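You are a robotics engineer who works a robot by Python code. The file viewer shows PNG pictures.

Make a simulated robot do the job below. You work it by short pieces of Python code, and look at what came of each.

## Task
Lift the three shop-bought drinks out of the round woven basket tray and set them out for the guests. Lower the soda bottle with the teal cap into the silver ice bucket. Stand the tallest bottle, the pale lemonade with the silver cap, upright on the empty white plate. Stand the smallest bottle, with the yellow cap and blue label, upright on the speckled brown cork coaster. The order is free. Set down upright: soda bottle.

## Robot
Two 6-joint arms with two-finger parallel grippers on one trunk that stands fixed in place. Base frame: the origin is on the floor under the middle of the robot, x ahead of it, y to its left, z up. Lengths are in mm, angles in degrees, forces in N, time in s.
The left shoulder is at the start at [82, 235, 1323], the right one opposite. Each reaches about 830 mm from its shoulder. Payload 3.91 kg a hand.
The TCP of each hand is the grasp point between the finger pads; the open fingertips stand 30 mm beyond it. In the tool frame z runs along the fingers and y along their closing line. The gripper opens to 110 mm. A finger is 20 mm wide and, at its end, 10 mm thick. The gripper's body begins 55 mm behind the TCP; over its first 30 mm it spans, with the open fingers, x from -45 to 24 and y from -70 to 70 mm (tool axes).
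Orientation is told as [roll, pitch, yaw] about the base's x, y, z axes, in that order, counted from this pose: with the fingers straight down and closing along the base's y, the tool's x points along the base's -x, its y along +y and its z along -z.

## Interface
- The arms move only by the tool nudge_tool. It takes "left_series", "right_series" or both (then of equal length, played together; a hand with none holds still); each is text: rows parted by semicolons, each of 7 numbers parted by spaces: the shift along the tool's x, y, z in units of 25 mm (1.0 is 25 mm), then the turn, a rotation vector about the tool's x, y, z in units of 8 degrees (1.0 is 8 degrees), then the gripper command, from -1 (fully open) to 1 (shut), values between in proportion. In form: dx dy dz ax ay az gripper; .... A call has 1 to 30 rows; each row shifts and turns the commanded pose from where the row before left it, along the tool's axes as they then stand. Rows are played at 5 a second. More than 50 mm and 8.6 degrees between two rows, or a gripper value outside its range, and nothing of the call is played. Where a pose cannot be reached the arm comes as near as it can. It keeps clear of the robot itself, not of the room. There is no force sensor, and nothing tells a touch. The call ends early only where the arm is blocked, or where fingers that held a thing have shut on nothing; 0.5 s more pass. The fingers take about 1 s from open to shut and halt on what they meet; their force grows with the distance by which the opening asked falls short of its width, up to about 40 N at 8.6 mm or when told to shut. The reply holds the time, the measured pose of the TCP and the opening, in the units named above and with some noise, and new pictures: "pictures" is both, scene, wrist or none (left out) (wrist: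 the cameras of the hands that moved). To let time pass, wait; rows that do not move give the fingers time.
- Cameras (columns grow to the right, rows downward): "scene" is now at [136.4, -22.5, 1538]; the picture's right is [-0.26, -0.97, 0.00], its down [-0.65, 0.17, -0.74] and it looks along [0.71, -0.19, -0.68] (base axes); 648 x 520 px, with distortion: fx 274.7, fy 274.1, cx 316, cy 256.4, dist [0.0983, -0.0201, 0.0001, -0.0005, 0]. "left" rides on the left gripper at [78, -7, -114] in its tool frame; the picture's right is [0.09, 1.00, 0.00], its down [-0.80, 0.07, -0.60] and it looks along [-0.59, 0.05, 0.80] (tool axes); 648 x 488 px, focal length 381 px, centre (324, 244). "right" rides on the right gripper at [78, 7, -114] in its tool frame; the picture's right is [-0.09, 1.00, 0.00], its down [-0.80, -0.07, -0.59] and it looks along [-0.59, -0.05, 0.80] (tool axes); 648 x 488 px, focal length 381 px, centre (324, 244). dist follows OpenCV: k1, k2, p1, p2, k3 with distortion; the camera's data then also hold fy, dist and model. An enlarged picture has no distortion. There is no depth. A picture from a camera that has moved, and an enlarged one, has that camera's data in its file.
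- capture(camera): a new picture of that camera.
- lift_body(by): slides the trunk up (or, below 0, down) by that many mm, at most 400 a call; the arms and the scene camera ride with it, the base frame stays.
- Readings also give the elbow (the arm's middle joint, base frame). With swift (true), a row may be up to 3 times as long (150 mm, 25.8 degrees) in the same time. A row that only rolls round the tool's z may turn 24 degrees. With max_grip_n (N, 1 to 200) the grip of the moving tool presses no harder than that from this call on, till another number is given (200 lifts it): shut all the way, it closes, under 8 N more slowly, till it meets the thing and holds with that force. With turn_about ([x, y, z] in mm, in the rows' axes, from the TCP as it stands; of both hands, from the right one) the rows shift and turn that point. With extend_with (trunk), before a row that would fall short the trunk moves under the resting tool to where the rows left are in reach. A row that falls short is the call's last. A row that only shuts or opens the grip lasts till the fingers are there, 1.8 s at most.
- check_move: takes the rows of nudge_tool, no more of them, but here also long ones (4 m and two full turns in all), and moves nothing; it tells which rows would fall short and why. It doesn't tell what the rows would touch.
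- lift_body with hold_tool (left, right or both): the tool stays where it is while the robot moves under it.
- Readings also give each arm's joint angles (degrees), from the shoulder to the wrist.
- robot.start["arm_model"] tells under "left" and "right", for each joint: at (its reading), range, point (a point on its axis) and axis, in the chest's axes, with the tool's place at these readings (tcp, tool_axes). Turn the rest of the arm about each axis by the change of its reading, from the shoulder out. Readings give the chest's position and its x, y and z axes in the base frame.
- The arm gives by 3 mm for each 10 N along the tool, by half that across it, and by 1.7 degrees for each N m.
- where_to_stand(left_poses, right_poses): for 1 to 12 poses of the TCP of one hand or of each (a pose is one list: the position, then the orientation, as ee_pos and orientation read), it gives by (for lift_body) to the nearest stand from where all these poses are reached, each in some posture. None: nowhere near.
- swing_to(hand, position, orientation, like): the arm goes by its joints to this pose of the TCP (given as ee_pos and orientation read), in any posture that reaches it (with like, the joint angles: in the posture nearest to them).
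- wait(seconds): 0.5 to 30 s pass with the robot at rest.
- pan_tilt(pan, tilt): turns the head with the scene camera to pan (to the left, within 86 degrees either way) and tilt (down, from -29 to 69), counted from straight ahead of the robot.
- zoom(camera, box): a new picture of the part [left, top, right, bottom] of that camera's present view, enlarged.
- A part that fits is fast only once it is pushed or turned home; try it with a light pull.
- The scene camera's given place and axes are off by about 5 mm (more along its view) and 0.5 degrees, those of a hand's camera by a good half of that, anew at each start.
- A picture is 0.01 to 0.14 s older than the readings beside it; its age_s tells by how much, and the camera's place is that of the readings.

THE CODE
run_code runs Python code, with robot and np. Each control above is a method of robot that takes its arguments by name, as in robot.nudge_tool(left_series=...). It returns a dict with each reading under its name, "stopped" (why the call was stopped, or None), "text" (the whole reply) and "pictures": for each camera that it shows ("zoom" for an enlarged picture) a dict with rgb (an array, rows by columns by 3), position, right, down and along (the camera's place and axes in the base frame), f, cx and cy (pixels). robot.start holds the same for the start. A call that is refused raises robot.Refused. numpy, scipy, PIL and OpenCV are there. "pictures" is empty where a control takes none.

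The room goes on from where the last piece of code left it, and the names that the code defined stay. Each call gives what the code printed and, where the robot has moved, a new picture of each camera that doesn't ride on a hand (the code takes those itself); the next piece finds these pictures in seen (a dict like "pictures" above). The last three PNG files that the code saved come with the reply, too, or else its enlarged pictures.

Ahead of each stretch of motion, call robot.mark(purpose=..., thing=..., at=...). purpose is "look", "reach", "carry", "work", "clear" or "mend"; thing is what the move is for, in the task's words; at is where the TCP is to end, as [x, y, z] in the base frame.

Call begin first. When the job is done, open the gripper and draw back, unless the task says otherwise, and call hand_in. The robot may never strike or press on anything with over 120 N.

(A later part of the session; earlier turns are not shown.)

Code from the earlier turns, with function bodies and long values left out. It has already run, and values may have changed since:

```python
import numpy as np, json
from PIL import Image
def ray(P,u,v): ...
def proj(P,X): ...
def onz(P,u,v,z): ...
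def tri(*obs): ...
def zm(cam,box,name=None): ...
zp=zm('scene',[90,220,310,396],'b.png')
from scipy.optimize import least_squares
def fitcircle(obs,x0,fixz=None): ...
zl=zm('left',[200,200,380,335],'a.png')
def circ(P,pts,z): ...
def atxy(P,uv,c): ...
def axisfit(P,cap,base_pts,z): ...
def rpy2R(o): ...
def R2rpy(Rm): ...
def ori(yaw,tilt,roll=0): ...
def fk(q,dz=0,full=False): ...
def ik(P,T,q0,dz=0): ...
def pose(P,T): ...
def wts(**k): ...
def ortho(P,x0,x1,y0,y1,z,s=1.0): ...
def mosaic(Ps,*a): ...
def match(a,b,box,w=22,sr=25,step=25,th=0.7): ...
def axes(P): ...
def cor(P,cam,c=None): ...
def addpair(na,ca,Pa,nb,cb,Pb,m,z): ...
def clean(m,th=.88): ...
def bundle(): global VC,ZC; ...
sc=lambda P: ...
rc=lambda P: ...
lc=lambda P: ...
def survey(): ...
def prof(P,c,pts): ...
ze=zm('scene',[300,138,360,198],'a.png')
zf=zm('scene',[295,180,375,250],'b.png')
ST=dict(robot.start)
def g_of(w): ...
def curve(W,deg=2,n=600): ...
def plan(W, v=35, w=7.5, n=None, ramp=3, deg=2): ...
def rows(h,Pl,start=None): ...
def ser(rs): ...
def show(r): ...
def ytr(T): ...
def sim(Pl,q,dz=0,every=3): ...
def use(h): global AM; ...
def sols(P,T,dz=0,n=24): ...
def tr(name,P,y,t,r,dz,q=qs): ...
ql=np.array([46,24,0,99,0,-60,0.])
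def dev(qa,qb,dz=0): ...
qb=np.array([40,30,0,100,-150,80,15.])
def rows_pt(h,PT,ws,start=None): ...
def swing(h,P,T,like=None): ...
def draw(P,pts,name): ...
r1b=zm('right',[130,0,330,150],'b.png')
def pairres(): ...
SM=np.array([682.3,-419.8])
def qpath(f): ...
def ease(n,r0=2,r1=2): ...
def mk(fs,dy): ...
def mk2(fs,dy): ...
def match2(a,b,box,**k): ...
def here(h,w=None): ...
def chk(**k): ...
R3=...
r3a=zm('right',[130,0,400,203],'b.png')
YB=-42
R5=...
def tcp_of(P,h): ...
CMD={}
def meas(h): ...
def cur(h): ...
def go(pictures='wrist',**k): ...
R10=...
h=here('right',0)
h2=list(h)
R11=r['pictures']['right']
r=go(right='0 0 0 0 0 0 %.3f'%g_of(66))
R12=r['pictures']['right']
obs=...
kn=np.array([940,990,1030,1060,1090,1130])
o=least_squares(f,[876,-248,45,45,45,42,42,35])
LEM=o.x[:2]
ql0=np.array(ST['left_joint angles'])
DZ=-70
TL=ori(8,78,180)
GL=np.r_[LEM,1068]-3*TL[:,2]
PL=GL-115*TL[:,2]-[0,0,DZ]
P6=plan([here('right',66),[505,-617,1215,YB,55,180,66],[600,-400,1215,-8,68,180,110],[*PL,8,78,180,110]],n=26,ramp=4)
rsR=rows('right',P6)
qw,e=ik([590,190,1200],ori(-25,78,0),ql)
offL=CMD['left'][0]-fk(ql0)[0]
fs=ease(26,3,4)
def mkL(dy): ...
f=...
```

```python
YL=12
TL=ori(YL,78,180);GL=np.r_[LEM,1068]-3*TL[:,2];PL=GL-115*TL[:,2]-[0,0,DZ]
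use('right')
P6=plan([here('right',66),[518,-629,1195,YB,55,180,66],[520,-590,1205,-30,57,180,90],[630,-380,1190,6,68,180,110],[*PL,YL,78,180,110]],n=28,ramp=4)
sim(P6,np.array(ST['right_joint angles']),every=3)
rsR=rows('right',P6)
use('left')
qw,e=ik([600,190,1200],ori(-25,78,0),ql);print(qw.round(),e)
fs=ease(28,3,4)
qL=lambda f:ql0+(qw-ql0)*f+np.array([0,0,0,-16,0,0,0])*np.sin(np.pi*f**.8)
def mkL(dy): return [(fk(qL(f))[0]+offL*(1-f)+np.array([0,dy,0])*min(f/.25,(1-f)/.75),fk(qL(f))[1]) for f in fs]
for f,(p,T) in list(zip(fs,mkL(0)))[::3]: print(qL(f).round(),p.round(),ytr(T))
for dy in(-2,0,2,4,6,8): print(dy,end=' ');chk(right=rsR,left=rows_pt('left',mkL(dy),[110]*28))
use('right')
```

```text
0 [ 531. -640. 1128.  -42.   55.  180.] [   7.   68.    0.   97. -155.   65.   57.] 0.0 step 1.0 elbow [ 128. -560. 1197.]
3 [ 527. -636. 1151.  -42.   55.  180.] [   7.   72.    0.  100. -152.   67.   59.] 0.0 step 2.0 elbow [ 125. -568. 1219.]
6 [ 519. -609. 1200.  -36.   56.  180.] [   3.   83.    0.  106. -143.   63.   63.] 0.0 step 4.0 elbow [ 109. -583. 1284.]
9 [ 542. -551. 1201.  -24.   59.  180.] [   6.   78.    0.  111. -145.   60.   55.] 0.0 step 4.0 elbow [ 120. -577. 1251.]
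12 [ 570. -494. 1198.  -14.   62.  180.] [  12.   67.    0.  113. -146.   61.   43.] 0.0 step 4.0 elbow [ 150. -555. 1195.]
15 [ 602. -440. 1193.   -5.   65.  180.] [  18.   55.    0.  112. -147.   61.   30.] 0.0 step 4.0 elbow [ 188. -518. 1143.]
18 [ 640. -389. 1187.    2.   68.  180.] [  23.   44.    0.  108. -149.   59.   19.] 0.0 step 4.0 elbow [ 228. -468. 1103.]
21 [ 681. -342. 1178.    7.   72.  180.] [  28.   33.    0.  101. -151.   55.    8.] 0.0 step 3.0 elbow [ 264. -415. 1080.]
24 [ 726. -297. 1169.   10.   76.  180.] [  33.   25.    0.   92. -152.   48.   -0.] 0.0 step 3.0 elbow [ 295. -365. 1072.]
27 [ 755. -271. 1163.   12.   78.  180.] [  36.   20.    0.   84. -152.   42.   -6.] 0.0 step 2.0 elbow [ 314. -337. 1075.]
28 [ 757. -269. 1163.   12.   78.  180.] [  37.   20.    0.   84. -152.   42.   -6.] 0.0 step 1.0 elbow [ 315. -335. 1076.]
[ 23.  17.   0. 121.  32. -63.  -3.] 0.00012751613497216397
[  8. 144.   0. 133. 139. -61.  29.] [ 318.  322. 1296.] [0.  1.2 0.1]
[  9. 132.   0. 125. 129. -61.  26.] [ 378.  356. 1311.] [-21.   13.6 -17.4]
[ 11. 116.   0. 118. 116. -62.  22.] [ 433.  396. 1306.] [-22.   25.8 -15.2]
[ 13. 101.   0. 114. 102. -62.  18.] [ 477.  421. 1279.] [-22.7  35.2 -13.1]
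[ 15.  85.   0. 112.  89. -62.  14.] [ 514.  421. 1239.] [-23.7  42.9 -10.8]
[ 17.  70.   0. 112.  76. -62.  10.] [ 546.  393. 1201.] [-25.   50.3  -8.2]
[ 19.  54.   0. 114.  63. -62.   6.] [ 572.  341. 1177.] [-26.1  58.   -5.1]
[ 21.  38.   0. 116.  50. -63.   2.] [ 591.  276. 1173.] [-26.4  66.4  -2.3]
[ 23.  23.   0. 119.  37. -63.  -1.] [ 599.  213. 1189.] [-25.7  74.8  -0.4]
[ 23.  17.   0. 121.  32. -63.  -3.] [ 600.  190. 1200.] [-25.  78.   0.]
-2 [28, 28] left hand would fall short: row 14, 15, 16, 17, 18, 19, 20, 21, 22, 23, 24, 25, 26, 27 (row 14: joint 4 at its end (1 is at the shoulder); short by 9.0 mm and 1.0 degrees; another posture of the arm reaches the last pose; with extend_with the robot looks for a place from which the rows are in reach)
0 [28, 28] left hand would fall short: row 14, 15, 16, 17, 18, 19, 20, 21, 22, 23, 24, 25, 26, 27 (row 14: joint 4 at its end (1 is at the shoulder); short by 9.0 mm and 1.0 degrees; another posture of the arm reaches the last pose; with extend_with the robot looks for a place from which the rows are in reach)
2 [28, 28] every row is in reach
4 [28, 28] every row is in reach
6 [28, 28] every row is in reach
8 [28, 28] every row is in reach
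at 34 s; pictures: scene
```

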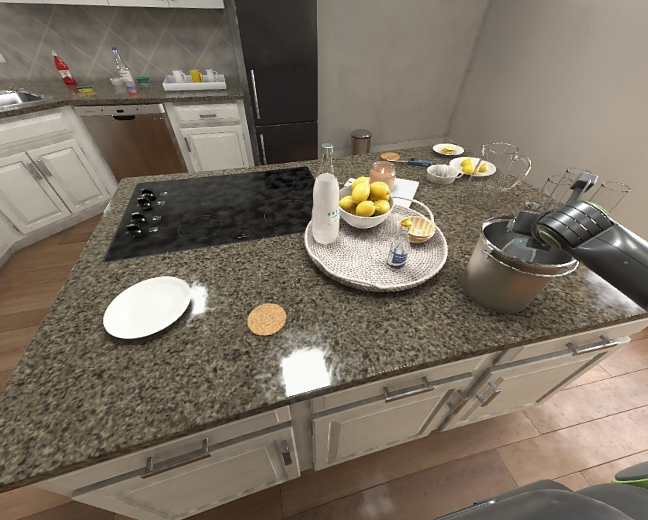

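```python
use('left');rsL=rows_pt('left',mkL(5),[110]*28);use('right')
if chk(right=rsR,left=rsL):
    robot.mark(purpose='reach',thing='pale lemonade bottle with the silver cap',at=[float(v) for v in GL])
    r=go(right=rsR,left=rsL)
    R13=r['pictures']['right'];L13=r['pictures']['left']
    def trunk(by):
        r=robot.lift_body(by=by);ST.update(r);show(r)
        for h in CMD: CMD[h]=(CMD[h][0]+[0,0,by],CMD[h][1]);print(h,(meas(h)[0]-CMD[h][0]).round(1))
        return r
    if not r['stopped'] and ST['left_joint angles'][1]<60:
        S13=robot.capture(camera='scene')['pictures']['scene']
        trunk(DZ)
    R14=robot.capture(camera='right')['pictures']['right']
    draw(rc(R14),[[*(LEM+s*41*TL[:2,1]),1068] for s in(-1,0,1)],'a.png')
    zm('scene',[450,195,610,323],'b.png')
```

```text
[28, 28] every row is in reach
left [597.6, 190.7, 1200.1] [-25.2  77.8   0. ] 110.0 [22.9, 18.0, 0.0, 122.1, 32.4, -63.7, -2.1]
right [758.9, -268.6, 1161.9] [ 11.8  78.1 179.8] 107.4 [36.2, 20.2, 0.0, 84.6, -152.2, 41.8, -5.4]
t 41.0 stopped None chest [4.9, -0.5, 1324.9]
left cmd [ 600.  190. 1200.] [-25.  78.  -0.] meas-cmd [-2.5  0.8  0.9]
right cmd [ 757.4 -269.2 1162.5] [  12.   78. -180.] meas-cmd [ 1.7  0.4 -0.7]
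left [595.9, 191.0, 1130.2] [-25.2  77.9   0.1] 110.0 [22.8, 18.2, 0.0, 122.3, 32.5, -63.6, -2.0]
right [758.6, -268.7, 1093.7] [ 11.8  78.  179.8] 107.4 [36.3, 20.3, 0.0, 84.7, -152.1, 42.0, -5.3]
t 42.4 stopped None chest [6.3, -0.4, 1254.2]
right [1.8 0.  0.7]
left [-3.5  1.5  0.8]
at 42 s; pictures: scene, a.png, b.png
```

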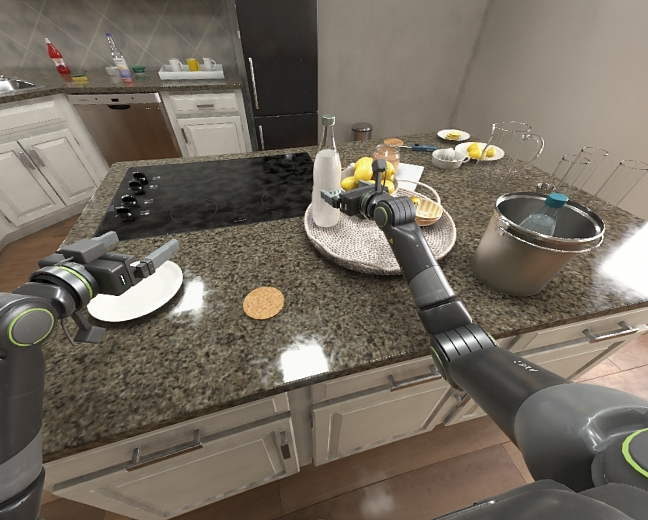

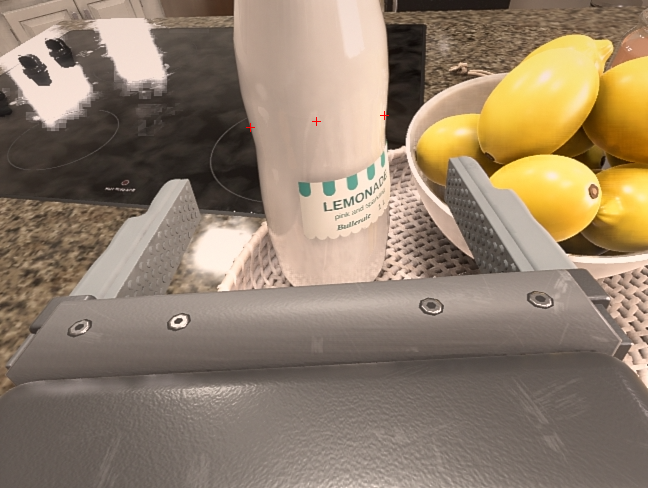

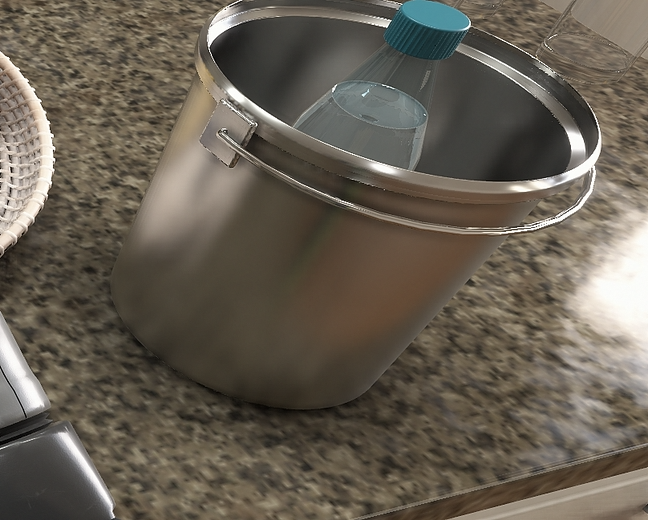

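```python
for h in CMD: CMD[h]=meas(h)
LEM=LEM+[0.2,-1.0];GL=np.r_[LEM,1067]-3*TL[:,2]
P7=plan([here('right',110),[*GL,YL,78,180,110]],v=18,ramp=4)
rs=rows('right',P7)
if chk(right=rs):
    r=go(right=rs);R15=r['pictures']['right']
    draw(rc(R15),[[*(LEM+s*41*TL[:2,1]),1068] for s in(-1,0,1)],'a.png');z15=zm('scene',[280,105,440,235],'b.png')
```

```text
[11] every row is in reach
left [594.8, 191.9, 1130.4] [-25.2  77.9   0. ] 110.0 [22.7, 18.1, 0.0, 122.3, 32.5, -63.6, -2.0]
right [868.1, -248.7, 1067.1] [ 12.4  78.1 179.7] 107.4 [54.5, 15.8, 0.0, 44.8, -137.1, 23.7, -28.1]
t 45.7 stopped None chest [6.0, -0.1, 1252.9]
right cmd [ 867.6 -246.9 1067.6] [  12.   78. -180.] meas-cmd [ 0.1 -1.3 -0.2]
at 46 s; pictures: scene, a.png, b.png
```

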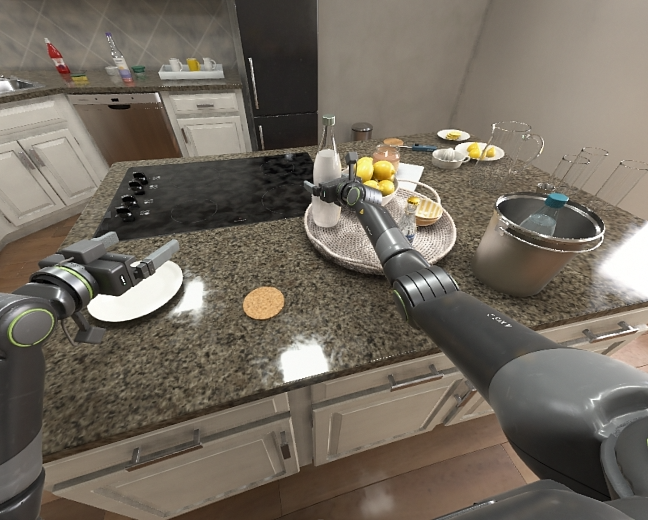

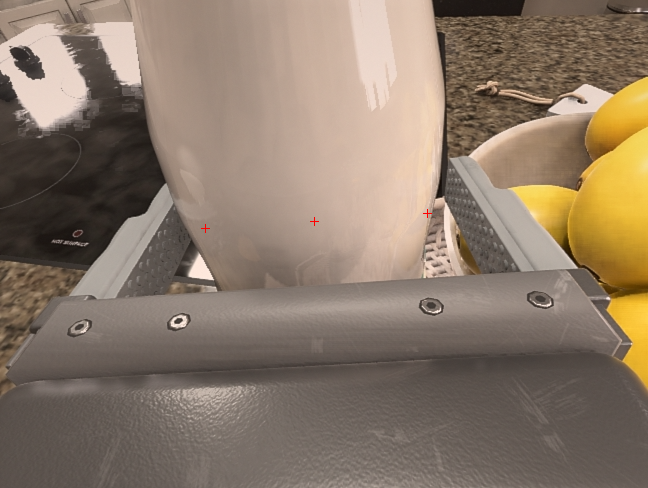

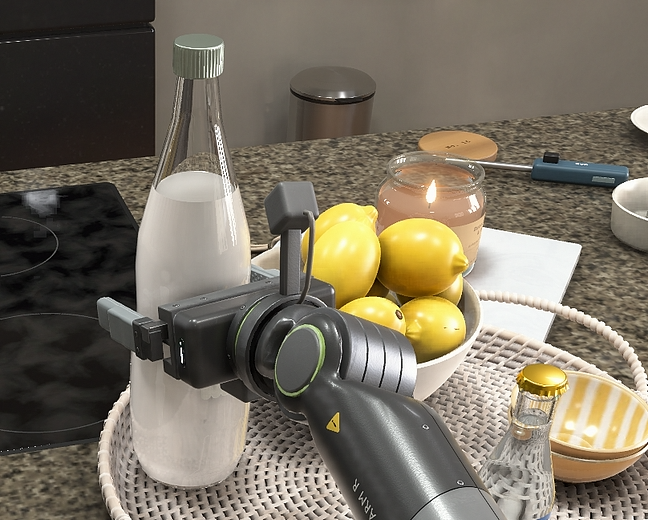

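```python
r=go(right='0 0 0 0 0 0 1');R16=r['pictures']['right'];GZ=meas('right')[0][2]
z16=zm('scene',[280,95,440,225])
MID=np.array([745.,0.])
robot.mark(purpose='carry',thing='pale lemonade bottle with the silver cap',at=[743,-2,1060])
h=here('right',0);h2=list(h);h2[2]+=16
r=go(right=rows('right',plan([h,h2],n=5,ramp=2.5)));R17=r['pictures']['right']
z17=zm('scene',[280,95,440,225])
Image.fromarray(np.hstack([R16['rgb'],R17['rgb']])).save('a.png');Image.fromarray(np.hstack([z16['rgb'],z17['rgb']])).save('b.png')
```

```text
left [595.2, 192.3, 1130.1] [-25.2  77.9  -0. ] 110.0 [22.8, 18.1, 0.0, 122.2, 32.5, -63.6, -2.1]
right [866.9, -245.5, 1067.2] [ 12.2  78.1 179.7] 81.4 [54.5, 15.8, 0.0, 44.8, -136.9, 23.6, -28.3]
t 47.1 stopped None chest [5.1, 0.5, 1253.5]
right cmd [ 867.6 -246.9 1067.6] [  12.   78. -180.] meas-cmd [-0.4  0.7  0.2]
left [598.2, 191.3, 1129.9] [-25.   77.7   0.1] 110.0 [22.7, 18.1, 0.0, 122.6, 32.4, -63.8, -1.9]
right [866.8, -246.7, 1082.7] [  12.4   78.  -179.8] 81.4 [54.1, 16.2, 0.0, 49.2, -141.4, 26.9, -22.5]
t 49.2 stopped None chest [9.6, -0.5, 1252.8]
right cmd [ 867.6 -246.9 1083.6] [  12.   78. -180.] meas-cmd [-0.9 -0.1 -0.5]
at 49 s; pictures: scene, a.png, b.png
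```

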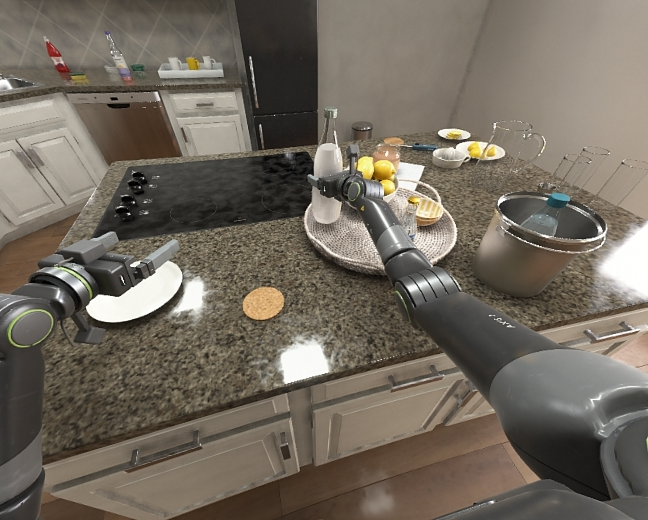

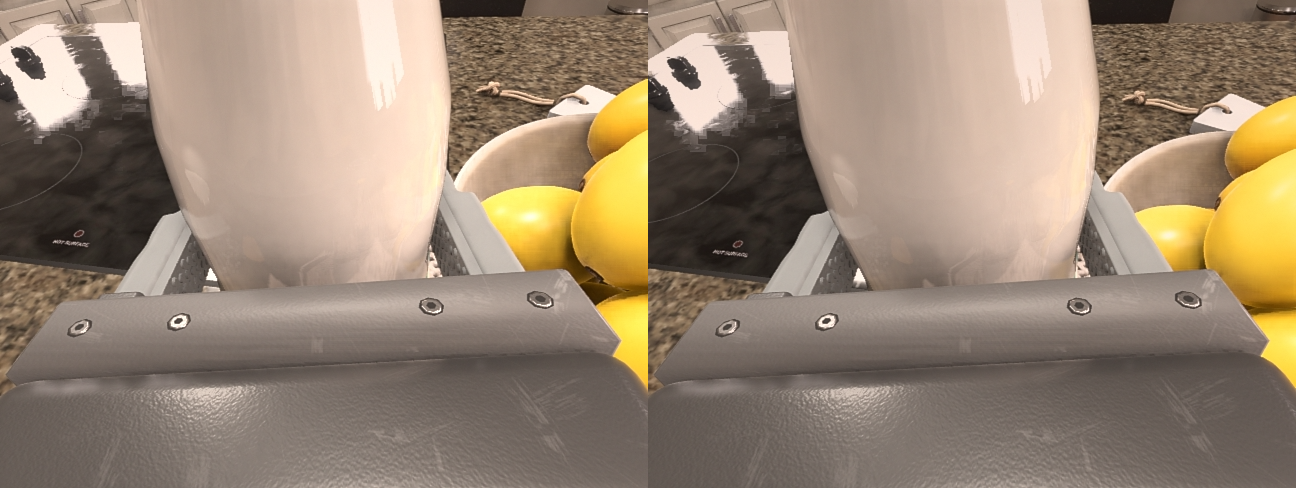

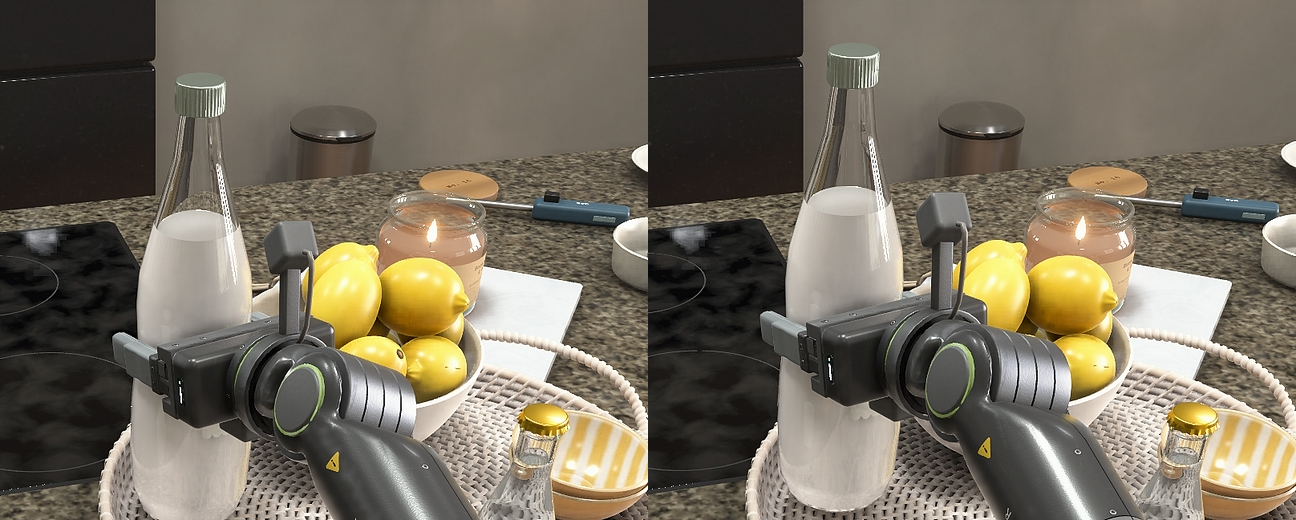

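```python
YM=40;TM=ori(YM,78,180);GM=np.r_[MID,1059]-3*TM[:,2]
P8=plan([here('right',0),[862,-246,1150,13,78,180,0],[815,-160,1150,22,78,180,0],[GM[0],GM[1]-5,1135,YM,78,180,0],[GM[0],GM[1],1066,YM,78,180,0]],v=20,w=4,ramp=4)
P8=np.vstack([P8[:-2]]+[[GM[0],GM[1],z,YM,78,180,0] for z in (1077,1069,1064,1061,1059.6)])
sim(P8,np.array(ST['right_joint angles']),DZ,every=2)
TC=np.array([807,-394.]);print('rim clearance',min(max(abs(np.hypot(*(c[:2]-TC))-225)-48-8,c[2]-151-960) for c in P8[3:]))
rs=rows('right',P8)
if chk(right=rs):
    r=go(right=rs);R18=r['pictures']['right'];Image.fromarray(R18['rgb']).save('a.png')
    z18=zm('scene',[130,90,380,290]);draw(sc(z18),[[*MID,910.5],[*MID,1234]]+[[*(MID+43*np.array([np.cos(a),np.sin(a)])),910.5] for a in np.arange(0,6.28,.5)],'b.png')
```

```text
0 [ 868. -247. 1084.   12.   78.  180.] [  56.   16.    0.   44. -139.   25.  -26.] 0.0 step 5.0 elbow [ 397. -288. 1090.]
2 [ 867. -246. 1094.   12.   78.  180.] [  56.   16.    0.   46. -141.   26.  -24.] 0.0 step 1.0 elbow [ 397. -289. 1091.]
4 [ 861. -241. 1122.   13.   78.  180.] [  56.   17.    0.   51. -144.   31.  -19.] 0.0 step 3.0 elbow [ 398. -292. 1093.]
6 [ 846. -216. 1148.   16.   78.  180.] [  56.   16.    0.   59. -146.   37.  -16.] 0.0 step 4.0 elbow [ 395. -288. 1087.]
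8 [ 827. -181. 1150.   20.   78.  180.] [  53.   14.    0.   65. -147.   41.  -16.] 0.0 step 3.0 elbow [ 388. -276. 1072.]
10 [ 809. -146. 1148.   24.   78.  180.] [  52.   11.    0.   70. -147.   44.  -17.] 0.0 step 2.0 elbow [ 381. -262. 1059.]
12 [ 792. -110. 1145.   28.   78.  180.] [  50.    7.    0.   73. -146.   46.  -19.] 0.0 step 2.0 elbow [ 375. -244. 1049.]
14 [ 774.  -74. 1141.   32.   78.  180.] [  49.    4.    0.   75. -145.   49.  -22.] 0.0 step 2.0 elbow [ 368. -226. 1040.]
16 [ 758.  -39. 1130.   36.   78.  180.] [  48.    1.    0.   76. -144.   50.  -25.] 0.0 step 2.0 elbow [ 359. -206. 1031.]
18 [ 746.  -12. 1104.   39.   78.  180.] [  46.   -3.    0.   75. -143.   48.  -31.] 0.0 step 3.0 elbow [ 346. -189. 1019.]
20 [ 743.   -3. 1076.   40.   78.  180.] [  44.   -4.    0.   73. -141.   46.  -35.] 0.0 step 2.0 elbow [ 336. -183. 1010.]
22 [ 743.   -2. 1069.   40.   78.  180.] [  43.   -4.    0.   73. -140.   45.  -36.] 0.0 step 1.0 elbow [ 334. -182. 1009.]
24 [ 743.   -2. 1061.   40.   78.  180.] [  43.   -4.    0.   72. -139.   44.  -38.] 0.0 step 0.0 elbow [ 332. -182. 1007.]
25 [ 743.   -2. 1060.   40.   78.  180.] [  43.   -4.    0.   72. -139.   44.  -38.] 0.0 step 0.0 elbow [ 332. -182. 1006.]
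rim clearance 9.229566914350727
[25] every row is in reach
left [598.6, 192.1, 1128.8] [-25.3  77.8  -0. ] 110.0 [22.7, 18.1, 0.0, 122.5, 32.5, -63.7, -2.0]
right [742.2, -1.5, 1058.8] [ 39.9  78.  179.8] 81.4 [41.4, -4.8, 0.0, 74.3, -140.5, 44.8, -37.1]
t 55.5 stopped None chest [9.5, -0.3, 1253.4]
right cmd [ 742.8   -1.9 1059.6] [ 40.  78. 180.] meas-cmd [-0.9  0.1 -0.6]
at 55 s; pictures: scene, a.png, b.png
```

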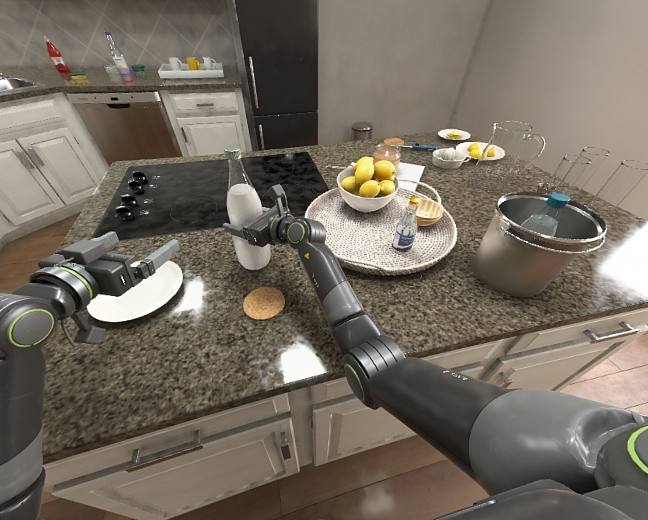

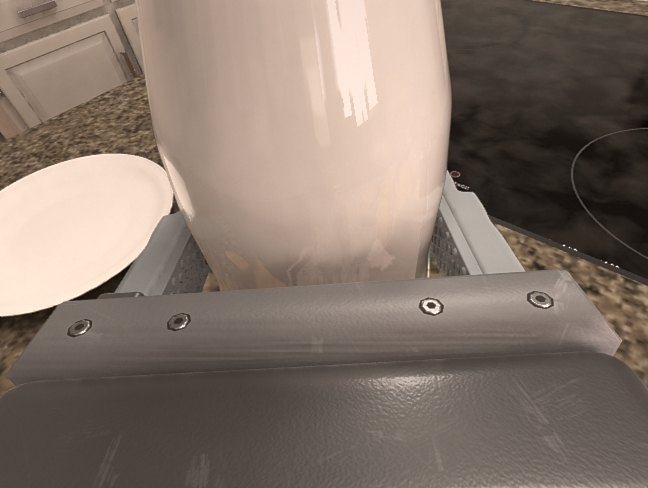

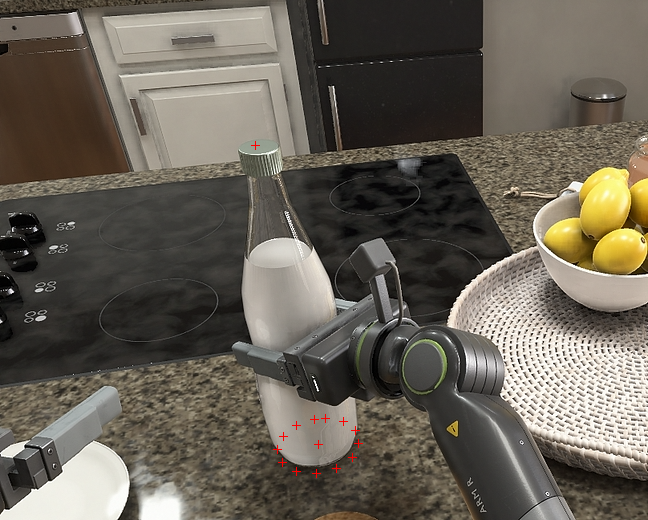

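```python
z19=zm('scene',[220,235,290,291],'a.png');z20=zm('scene',[205,135,265,183],'b.png')
print(ST['chest axes'])
Image.fromarray(np.hstack([R17['rgb'][:300,100:500],R18['rgb'][:300,100:500]])).resize((1400,525)).save('c.png')
```

```text
[[1.0, 0.0, -0.007], [0.0, 1.0, -0.0007], [0.007, 0.0007, 1.0]]
at 55 s; pictures: a.png, b.png, c.png
```

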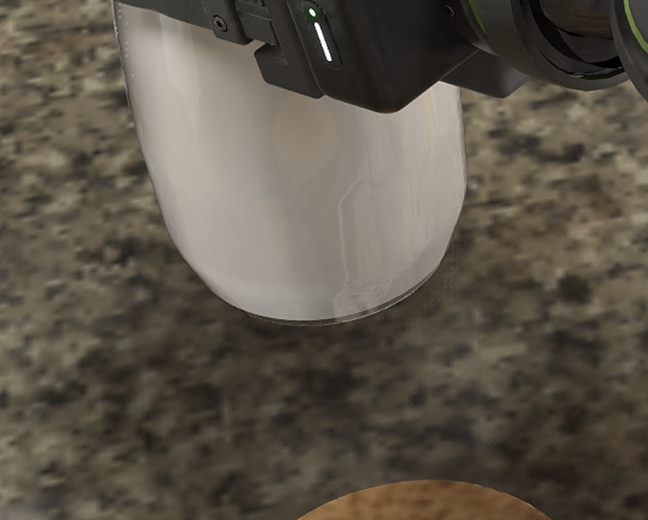

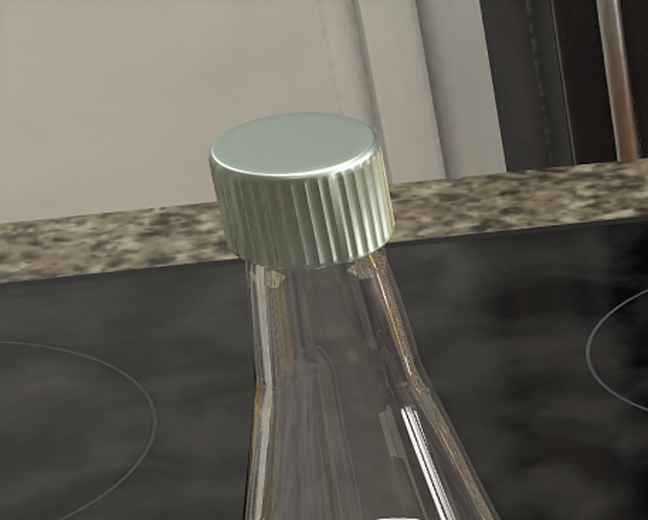

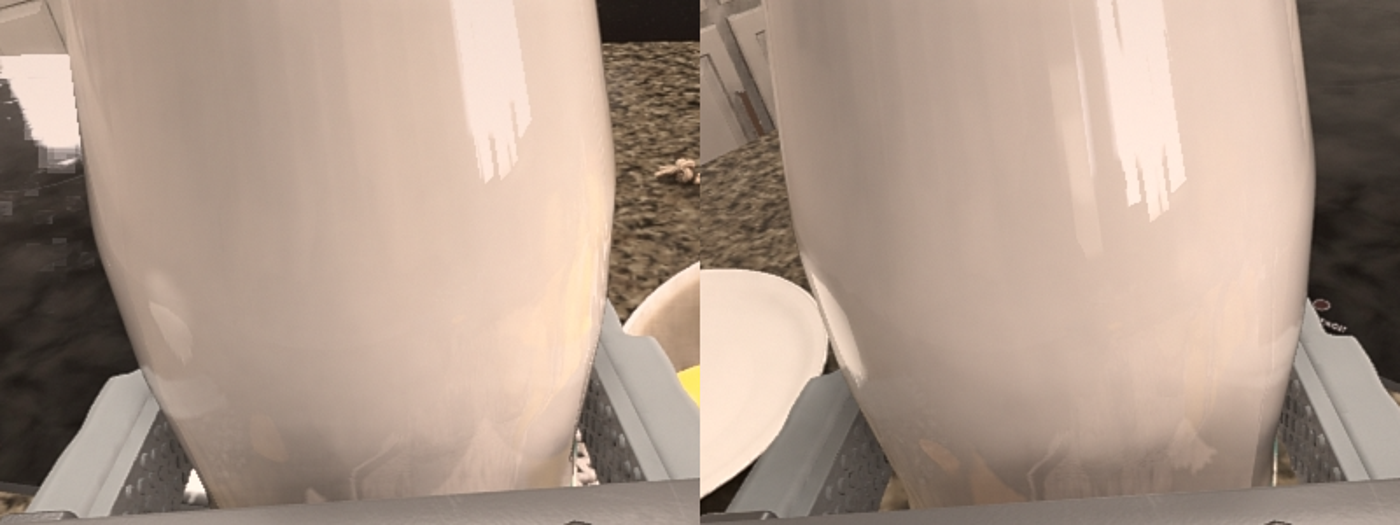

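```python
h=here('right',0);h2=list(h);h2[2]-=2.5
r=go(right=rows('right',plan([h,h2],n=2,ramp=1)));print(ST['chest axes'])
z21=zm('scene',[220,235,290,291]);Image.fromarray(np.hstack([z19['rgb'],z21['rgb']])).save('a.png')
```

```text
left [598.1, 192.2, 1129.1] [-25.2  77.9  -0. ] 110.0 [22.7, 18.1, 0.0, 122.5, 32.5, -63.7, -2.0]
right [740.3, -2.5, 1058.0] [ 39.8  78.  179.6] 81.4 [41.3, -4.8, 0.0, 74.2, -140.2, 44.6, -37.5]
t 56.2 stopped None chest [8.2, -0.1, 1253.1]
right cmd [ 742.8   -1.9 1057.1] [ 40.  78. 180.] meas-cmd [-2.  -0.7  0.4]
[[1.0, 0.0, -0.0066], [0.0, 1.0, -0.0008], [0.0066, 0.0008, 1.0]]
at 56 s; pictures: scene, a.png
```

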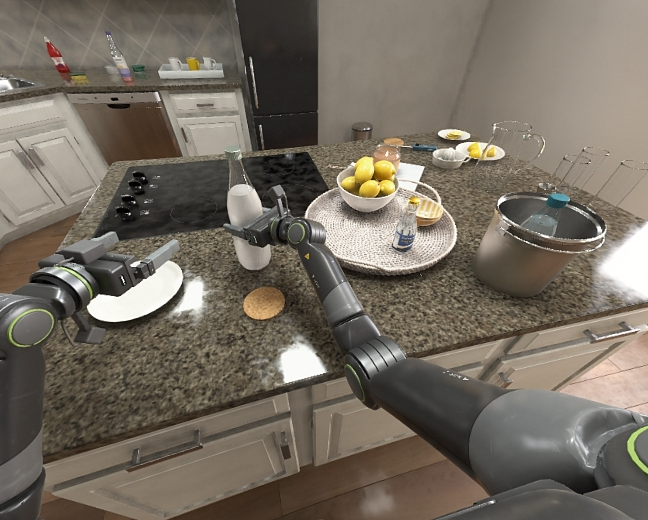

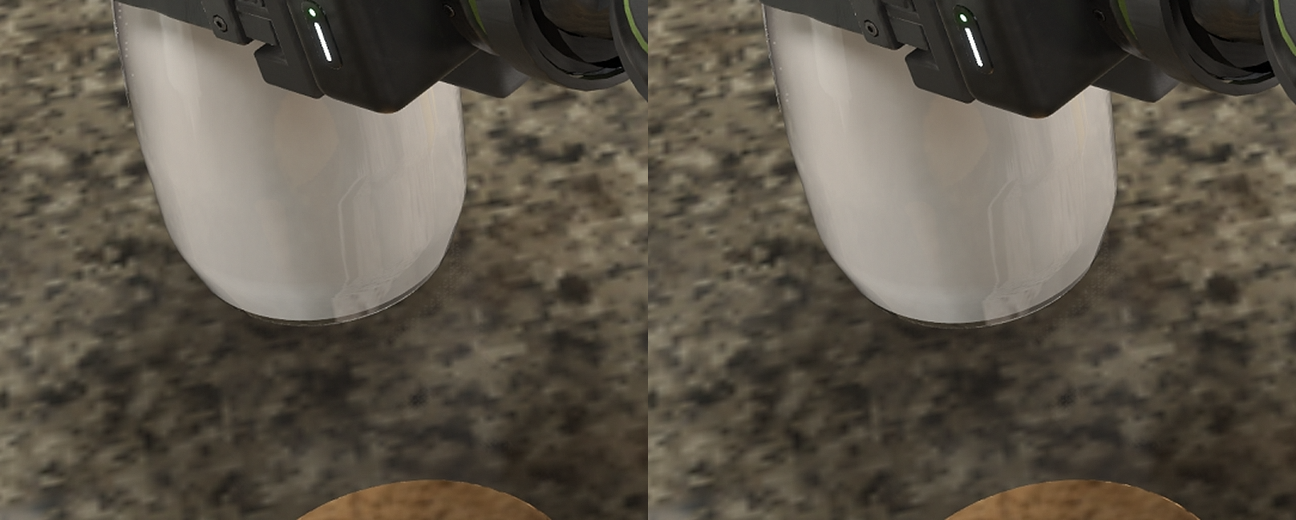

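```python
robot.mark(purpose='clear',thing='pale lemonade bottle with the silver cap',at=[668,-65,1080])
r=go(right='0 0 0 0 0 0 -1');R22=r['pictures']['right'];print(ST['chest axes'])
z22=zm('scene',[130,90,380,290]);z23=zm('scene',[205,135,265,183])
L22=robot.capture(camera='left')['pictures']['left']
draw(sc(z22),[[*MID,1232]],'a.png');draw(lc(L22),[[*MID,1232],[*MID,1150]],'b.png')
Image.fromarray(np.hstack([R22['rgb'],z23['rgb'][:488]])).save('c.png')
```

```text
left [597.8, 192.7, 1130.8] [-25.2  77.9  -0. ] 110.0 [22.8, 18.0, 0.0, 122.1, 32.5, -63.6, -2.2]
right [742.4, -1.8, 1055.9] [ 40.1  77.9 180. ] 110.0 [41.7, -4.6, 0.0, 72.9, -139.5, 44.0, -37.9]
t 58.0 stopped None chest [7.2, 0.9, 1254.3]
right cmd [ 742.8   -1.9 1057.1] [ 40.  78. 180.] meas-cmd [-0.1  0.4 -0.7]
[[1.0, 0.0, -0.0045], [0.0, 1.0, -0.0008], [0.0045, 0.0008, 1.0]]
at 58 s; pictures: scene, a.png, b.png, c.png
```

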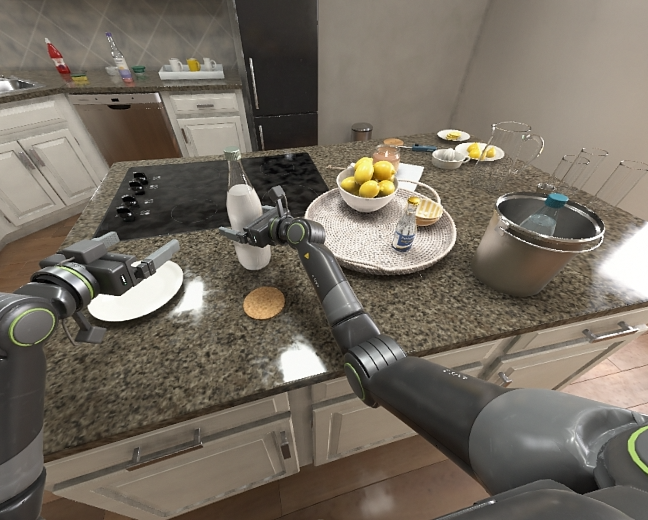

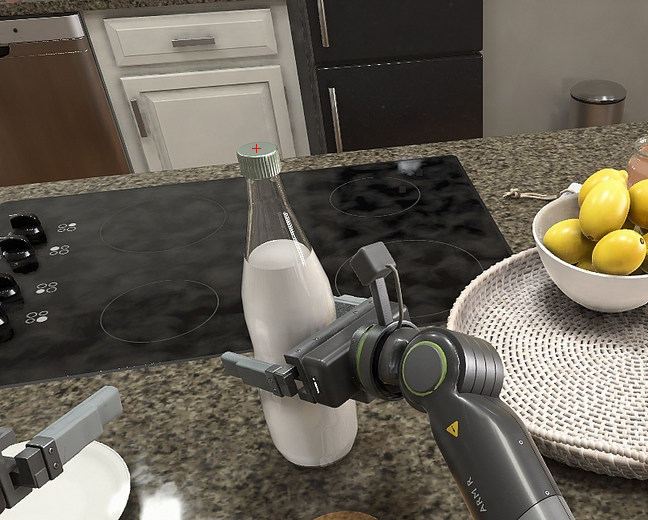

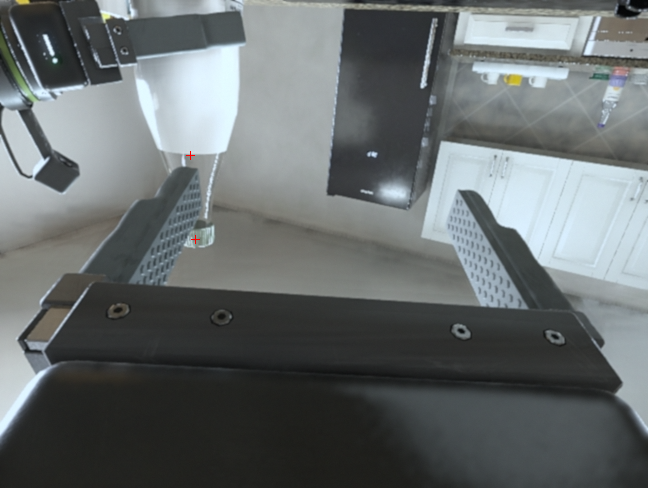

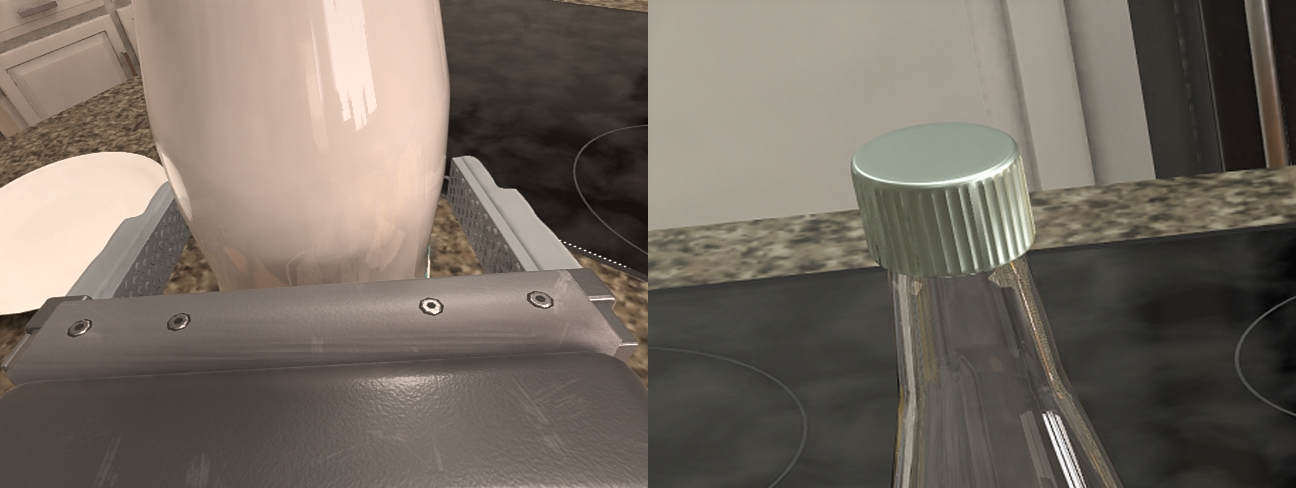

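```python
YS=-5;TSM=ori(YS,70,180);GSM=np.r_[SM,1060];PSM=GSM-90*TSM[:,2]
p0=CMD['right'][0]
P9=plan([here('right',110),[*(p0-120*TM[:,2]),YM,78,180,110],[615,-170,1095,28,76,180,90],[*PSM,YS,70,180,56]],v=30,w=5,ramp=3.5)
use('right');sim(P9,np.array(ST['right_joint angles']),DZ,every=2)
def fingclear(Pl,c,r):
    o=[]
    for k in Pl:
        T=ori(*k[3:6]);o.append(min(np.hypot(*((k[:3]+T@[0,s*(k[6]/2+e),z])[:2]-c))-r for s in(-1,1) for z in range(-50,31,10) for e in (0,12)))
    return np.round(o)
print(fingclear(P9,MID,42))
YH=-35;TH=ori(YH,80,0);GH=np.r_[MID+[0,-.5],1059]-3*TH[:,2]
P10=plan([here('left',110),[*(GH-150*TH[:,2]),YH,80,0,110],[*(GH-70*TH[:,2]),YH,80,0,110],[*GH,YH,80,0,110]],v=22,w=4,ramp=4)
use('left');sim(P10,np.array(ST['left_joint angles']),DZ,every=2);use('right')
print(fingclear(P10,MID,42))
rsR=rows('right',P9);rsL=rows('left',P10)
if chk(right=rsR) and fingclear(P9,MID,42).min()>8 and fingclear(P10,MID,42).min()>8:
    robot.mark(purpose='clear',thing='pale lemonade bottle with the silver cap',at=[float(v) for v in PSM])
    r=go(right=rsR);R24=r['pictures']['right'];draw(rc(R24),[[*SM,1085],[*SM,1060]],'a.png')
    if not r['stopped'] and chk(left=rsL):
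        robot.mark(purpose='reach',thing='pale lemonade bottle with the silver cap',at=[float(v) for v in GH])
        r=go(left=rsL);L25=r['pictures']['left'];draw(lc(L25),[[*MID,1059],[*MID,1120]],'b.png');z25=zm('scene',[130,120,330,300],'c.png')
```

```text
0 [ 743.   -2. 1057.   40.   78.  180.] [  42.   -5.    0.   71. -139.   43.  -38.] 0.0 step 2.0 elbow [ 331. -182. 1006.]
2 [ 730.  -13. 1061.   40.   78.  180.] [  40.   -4.    0.   76. -140.   46.  -37.] 0.0 step 4.0 elbow [ 322. -187.  996.]
4 [ 694.  -46. 1071.   39.   78.  180.] [  34.   -2.    0.   89. -141.   53.  -32.] 0.0 step 7.0 elbow [ 297. -206.  974.]
6 [ 655.  -89. 1082.   37.   78.  180.] [  29.    2.    0.  101. -142.   58.  -26.] 0.0 step 6.0 elbow [ 272. -236.  956.]
8 [ 629. -141. 1090.   32.   77.  180.] [  25.    9.    0.  110. -144.   60.  -17.] 0.0 step 5.0 elbow [ 252. -277.  947.]
10 [ 618. -199. 1092.   24.   75.  180.] [  22.   16.    0.  115. -148.   60.   -7.] 0.0 step 5.0 elbow [ 237. -326.  950.]
12 [ 611. -257. 1092.   16.   74.  180.] [  20.   25.    0.  117. -151.   59.    4.] 0.0 step 5.0 elbow [ 221. -376.  962.]
14 [ 606. -316. 1092.    8.   72.  180.] [  17.   33.    0.  117. -154.   58.   14.] 0.0 step 5.0 elbow [ 203. -423.  982.]
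16 [ 601. -375. 1091.    0.   71.  180.] [  15.   42.    0.  116. -157.   57.   24.] 0.0 step 5.0 elbow [ 186. -464. 1007.]
18 [ 598. -408. 1091.   -4.   70.  180.] [  14.   46.    0.  114. -158.   56.   29.] 0.0 step 2.0 elbow [ 177. -483. 1023.]
19 [ 598. -412. 1091.   -5.   70.  180.] [  14.   46.    0.  114. -158.   56.   30.] 0.0 step 1.0 elbow [ 176. -486. 1025.]
[ 13.  13.  13.  13.  23.  40.  61.  82. 102. 120. 141. 165. 191. 219. 248. 279. 310. 332. 346. 350.]
0 [ 596.  191. 1131.  -25.   78.   -0.] [ 23.  18.   0. 121.  33. -63.  -2.] 0.0 step 1.0 elbow [243. 334. 956.]
2 [ 599.  182. 1127.  -26.   78.   -0.] [ 23.  16.   0. 120.  32. -63.  -4.] 0.0 step 2.0 elbow [243. 321. 953.]
4 [ 607.  152. 1114.  -29.   79.   -0.] [ 23.  10.   0. 117.  32. -62. -11.] 0.0 step 4.0 elbow [244. 285. 945.]
6 [ 620.  114. 1098.  -32.   79.   -0.] [ 24.   3.   0. 112.  32. -60. -19.] 0.0 step 4.0 elbow [245. 243. 942.]
8 [ 640.   78. 1084.  -34.   80.   -0.] [ 26.  -2.   0. 105.  33. -56. -25.] 0.0 step 4.0 elbow [252. 211. 946.]
10 [ 672.   51. 1075.  -35.   80.    0.] [ 30.  -5.   0.  96.  32. -52. -29.] 0.0 step 5.0 elbow [272. 192. 959.]
12 [ 707.   26. 1067.  -35.   80.    0.] [ 35.  -6.   0.  85.  32. -46. -31.] 0.0 step 5.0 elbow [295. 180. 976.]
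14 [ 734.    7. 1061.  -35.   80.    0.] [ 39.  -7.   0.  77.  33. -41. -33.] 0.0 step 4.0 elbow [314. 172. 993.]
16 [ 743.    1. 1060.  -35.   80.    0.] [ 41.  -7.   0.  73.  34. -39. -33.] 0.0 step 1.0 elbow [321. 170. 999.]
[149. 148. 142. 134. 123. 110.  97.  84.  71.  55.  38.  24.  15.  13.  13.  13.  13.]
[19] every row is in reach
left [597.0, 189.7, 1130.8] [-25.2  77.8   0.1] 110.0 [22.9, 18.0, 0.0, 121.9, 32.5, -63.5, -2.3]
right [600.4, -412.1, 1088.2] [ -5.   70.2 179.7] 57.1 [13.5, 46.4, 0.0, 114.6, -159.0, 55.8, 30.2]
t 62.7 stopped None chest [3.9, -1.1, 1253.2]
right cmd [ 598.  -412.4 1090.8] [ -5.  70. 180.] meas-cmd [ 2.1 -0.3 -2.5]
[16] every row is in reach
left [742.6, 0.3, 1060.9] [-35.1  80.    0.1] 110.0 [40.3, -6.8, 0.0, 74.6, 33.7, -39.8, -33.2]
right [600.1, -411.9, 1087.9] [ -5.   70.2 179.7] 57.1 [13.4, 46.3, 0.0, 114.9, -159.2, 56.0, 30.3]
t 67.0 stopped None chest [6.1, -2.5, 1253.3]
left cmd [ 742.6    1.2 1059.5] [-35.  80.   0.] meas-cmd [ 0.7 -1.1  0.5]
at 67 s; pictures: scene, a.png, b.png, c.png
```

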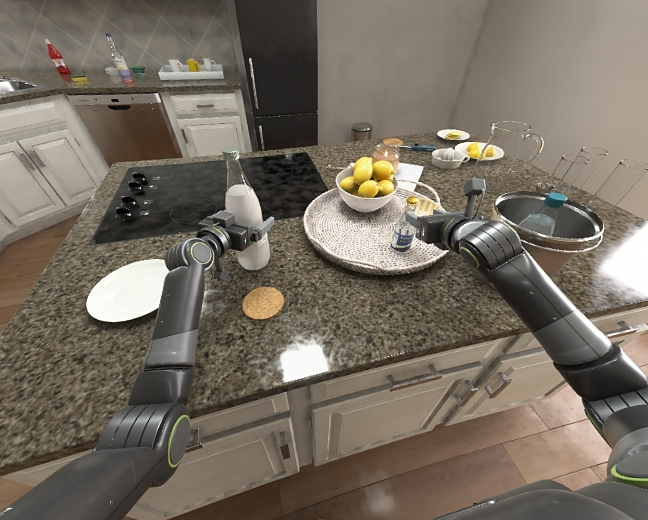

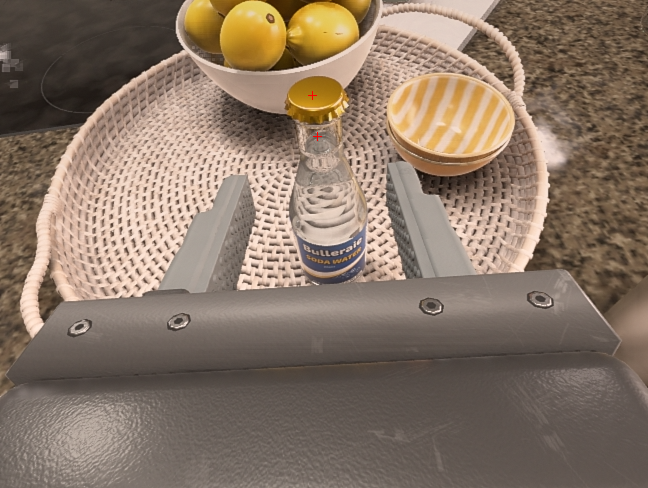

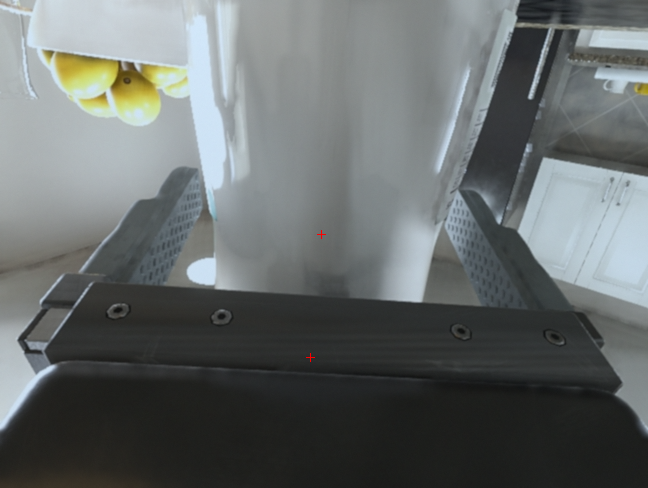

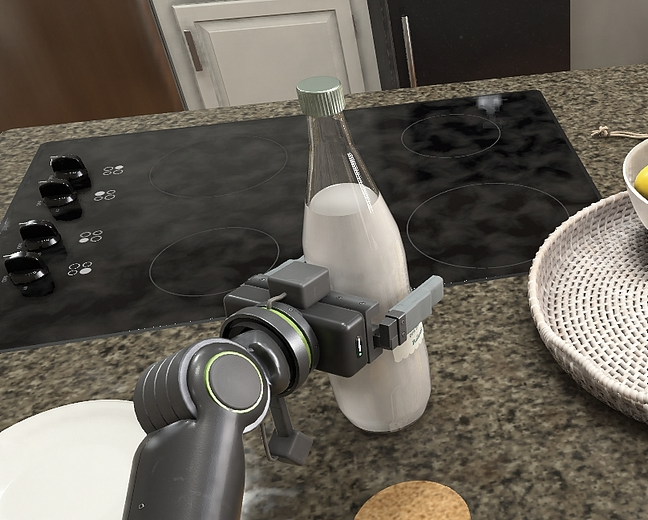

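```python
rim=[(48,290),(60,252),(100,212),(150,182),(215,167),(260,176),(287,215),(275,262),(235,303),(180,334),(120,345),(70,332)]
c,res=fitcircle([(sc(zp),rim),(lc(zl),[(88,320),(105,275),(150,233),(210,204),(285,195),(360,207),(430,242),(480,290),(499,345)]),(rc(R22),[(0,189),(50,163),(105,152),(150,160),(0,314),(50,308)])],[708,284,927,100]);print(c,res)
for z in(912,916,920): print(circ(sc(zp),[(113,280),(130,243),(170,218),(205,217),(228,245),(210,285),(165,308),(130,303)],z))
PLT=c[:2]
r=go(left='0 0 0 0 0 0 1');L26=r['pictures']['left'];print(ST['chest axes']);z26=zm('scene',[130,120,330,300])
robot.mark(purpose='carry',thing='pale lemonade bottle with the silver cap',at=[706,284,1063])
h=here('left',0);h2=list(h);h2[2]+=16
r=go(left=rows('left',plan([h,h2],n=5,ramp=2.5)));L27=r['pictures']['left'];print(ST['chest axes']);z27=zm('scene',[130,120,330,300])
Image.fromarray(np.hstack([L26['rgb'],L27['rgb']])).save('a.png');Image.fromarray(np.hstack([z26['rgb'],z27['rgb']])).save('b.png')
```

```text
[703.4 282.8 933.8  99.5] [-1.4 -1.3 -4.4 -2.2  0.5  1.3  0.8  2.1  0.9  1.6  0.4 -0.7 -2.3 -1.9 -2.3 -0.5  0.   0.2 -0.4  1.   1.   0.6  3.9  2.   0.4 -1.6  2.4]
[708.3 290.3 912.   52.2]
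[704.6 288.2 916.   51.8]
[701.  286.1 920.   51.5]
left [742.1, -1.0, 1059.6] [-35.2  79.9  -0. ] 80.0 [40.3, -6.8, 0.0, 74.7, 33.7, -40.0, -33.1]
right [600.1, -411.9, 1087.9] [ -4.9  70.3 179.7] 57.1 [13.5, 46.2, 0.0, 114.9, -159.3, 56.1, 30.3]
t 68.3 stopped None chest [4.6, -2.1, 1254.1]
left cmd [ 742.6    1.2 1059.5] [-35.  80.   0.] meas-cmd [ 0.  -1.8 -0.1]
[[1.0, -0.0002, -0.0041], [0.0002, 1.0, 0.0023], [0.0041, -0.0023, 1.0]]
left [743.1, 0.3, 1076.4] [-35.   80.   -0.1] 80.0 [41.1, -6.7, 0.0, 77.0, 31.8, -42.1, -30.3]
right [600.8, -412.8, 1087.7] [ -4.9  70.3 179.7] 57.1 [13.2, 46.6, 0.0, 115.3, -159.2, 56.0, 30.7]
t 70.3 stopped None chest [8.0, -1.3, 1253.9]
left cmd [ 742.6    1.2 1075.5] [-35.  80.   0.] meas-cmd [ 1.  -1.2  0.3]
[[1.0, 0.0, -0.0067], [0.0, 1.0, 0.0018], [0.0067, -0.0018, 1.0]]
at 70 s; pictures: scene, a.png, b.png
```

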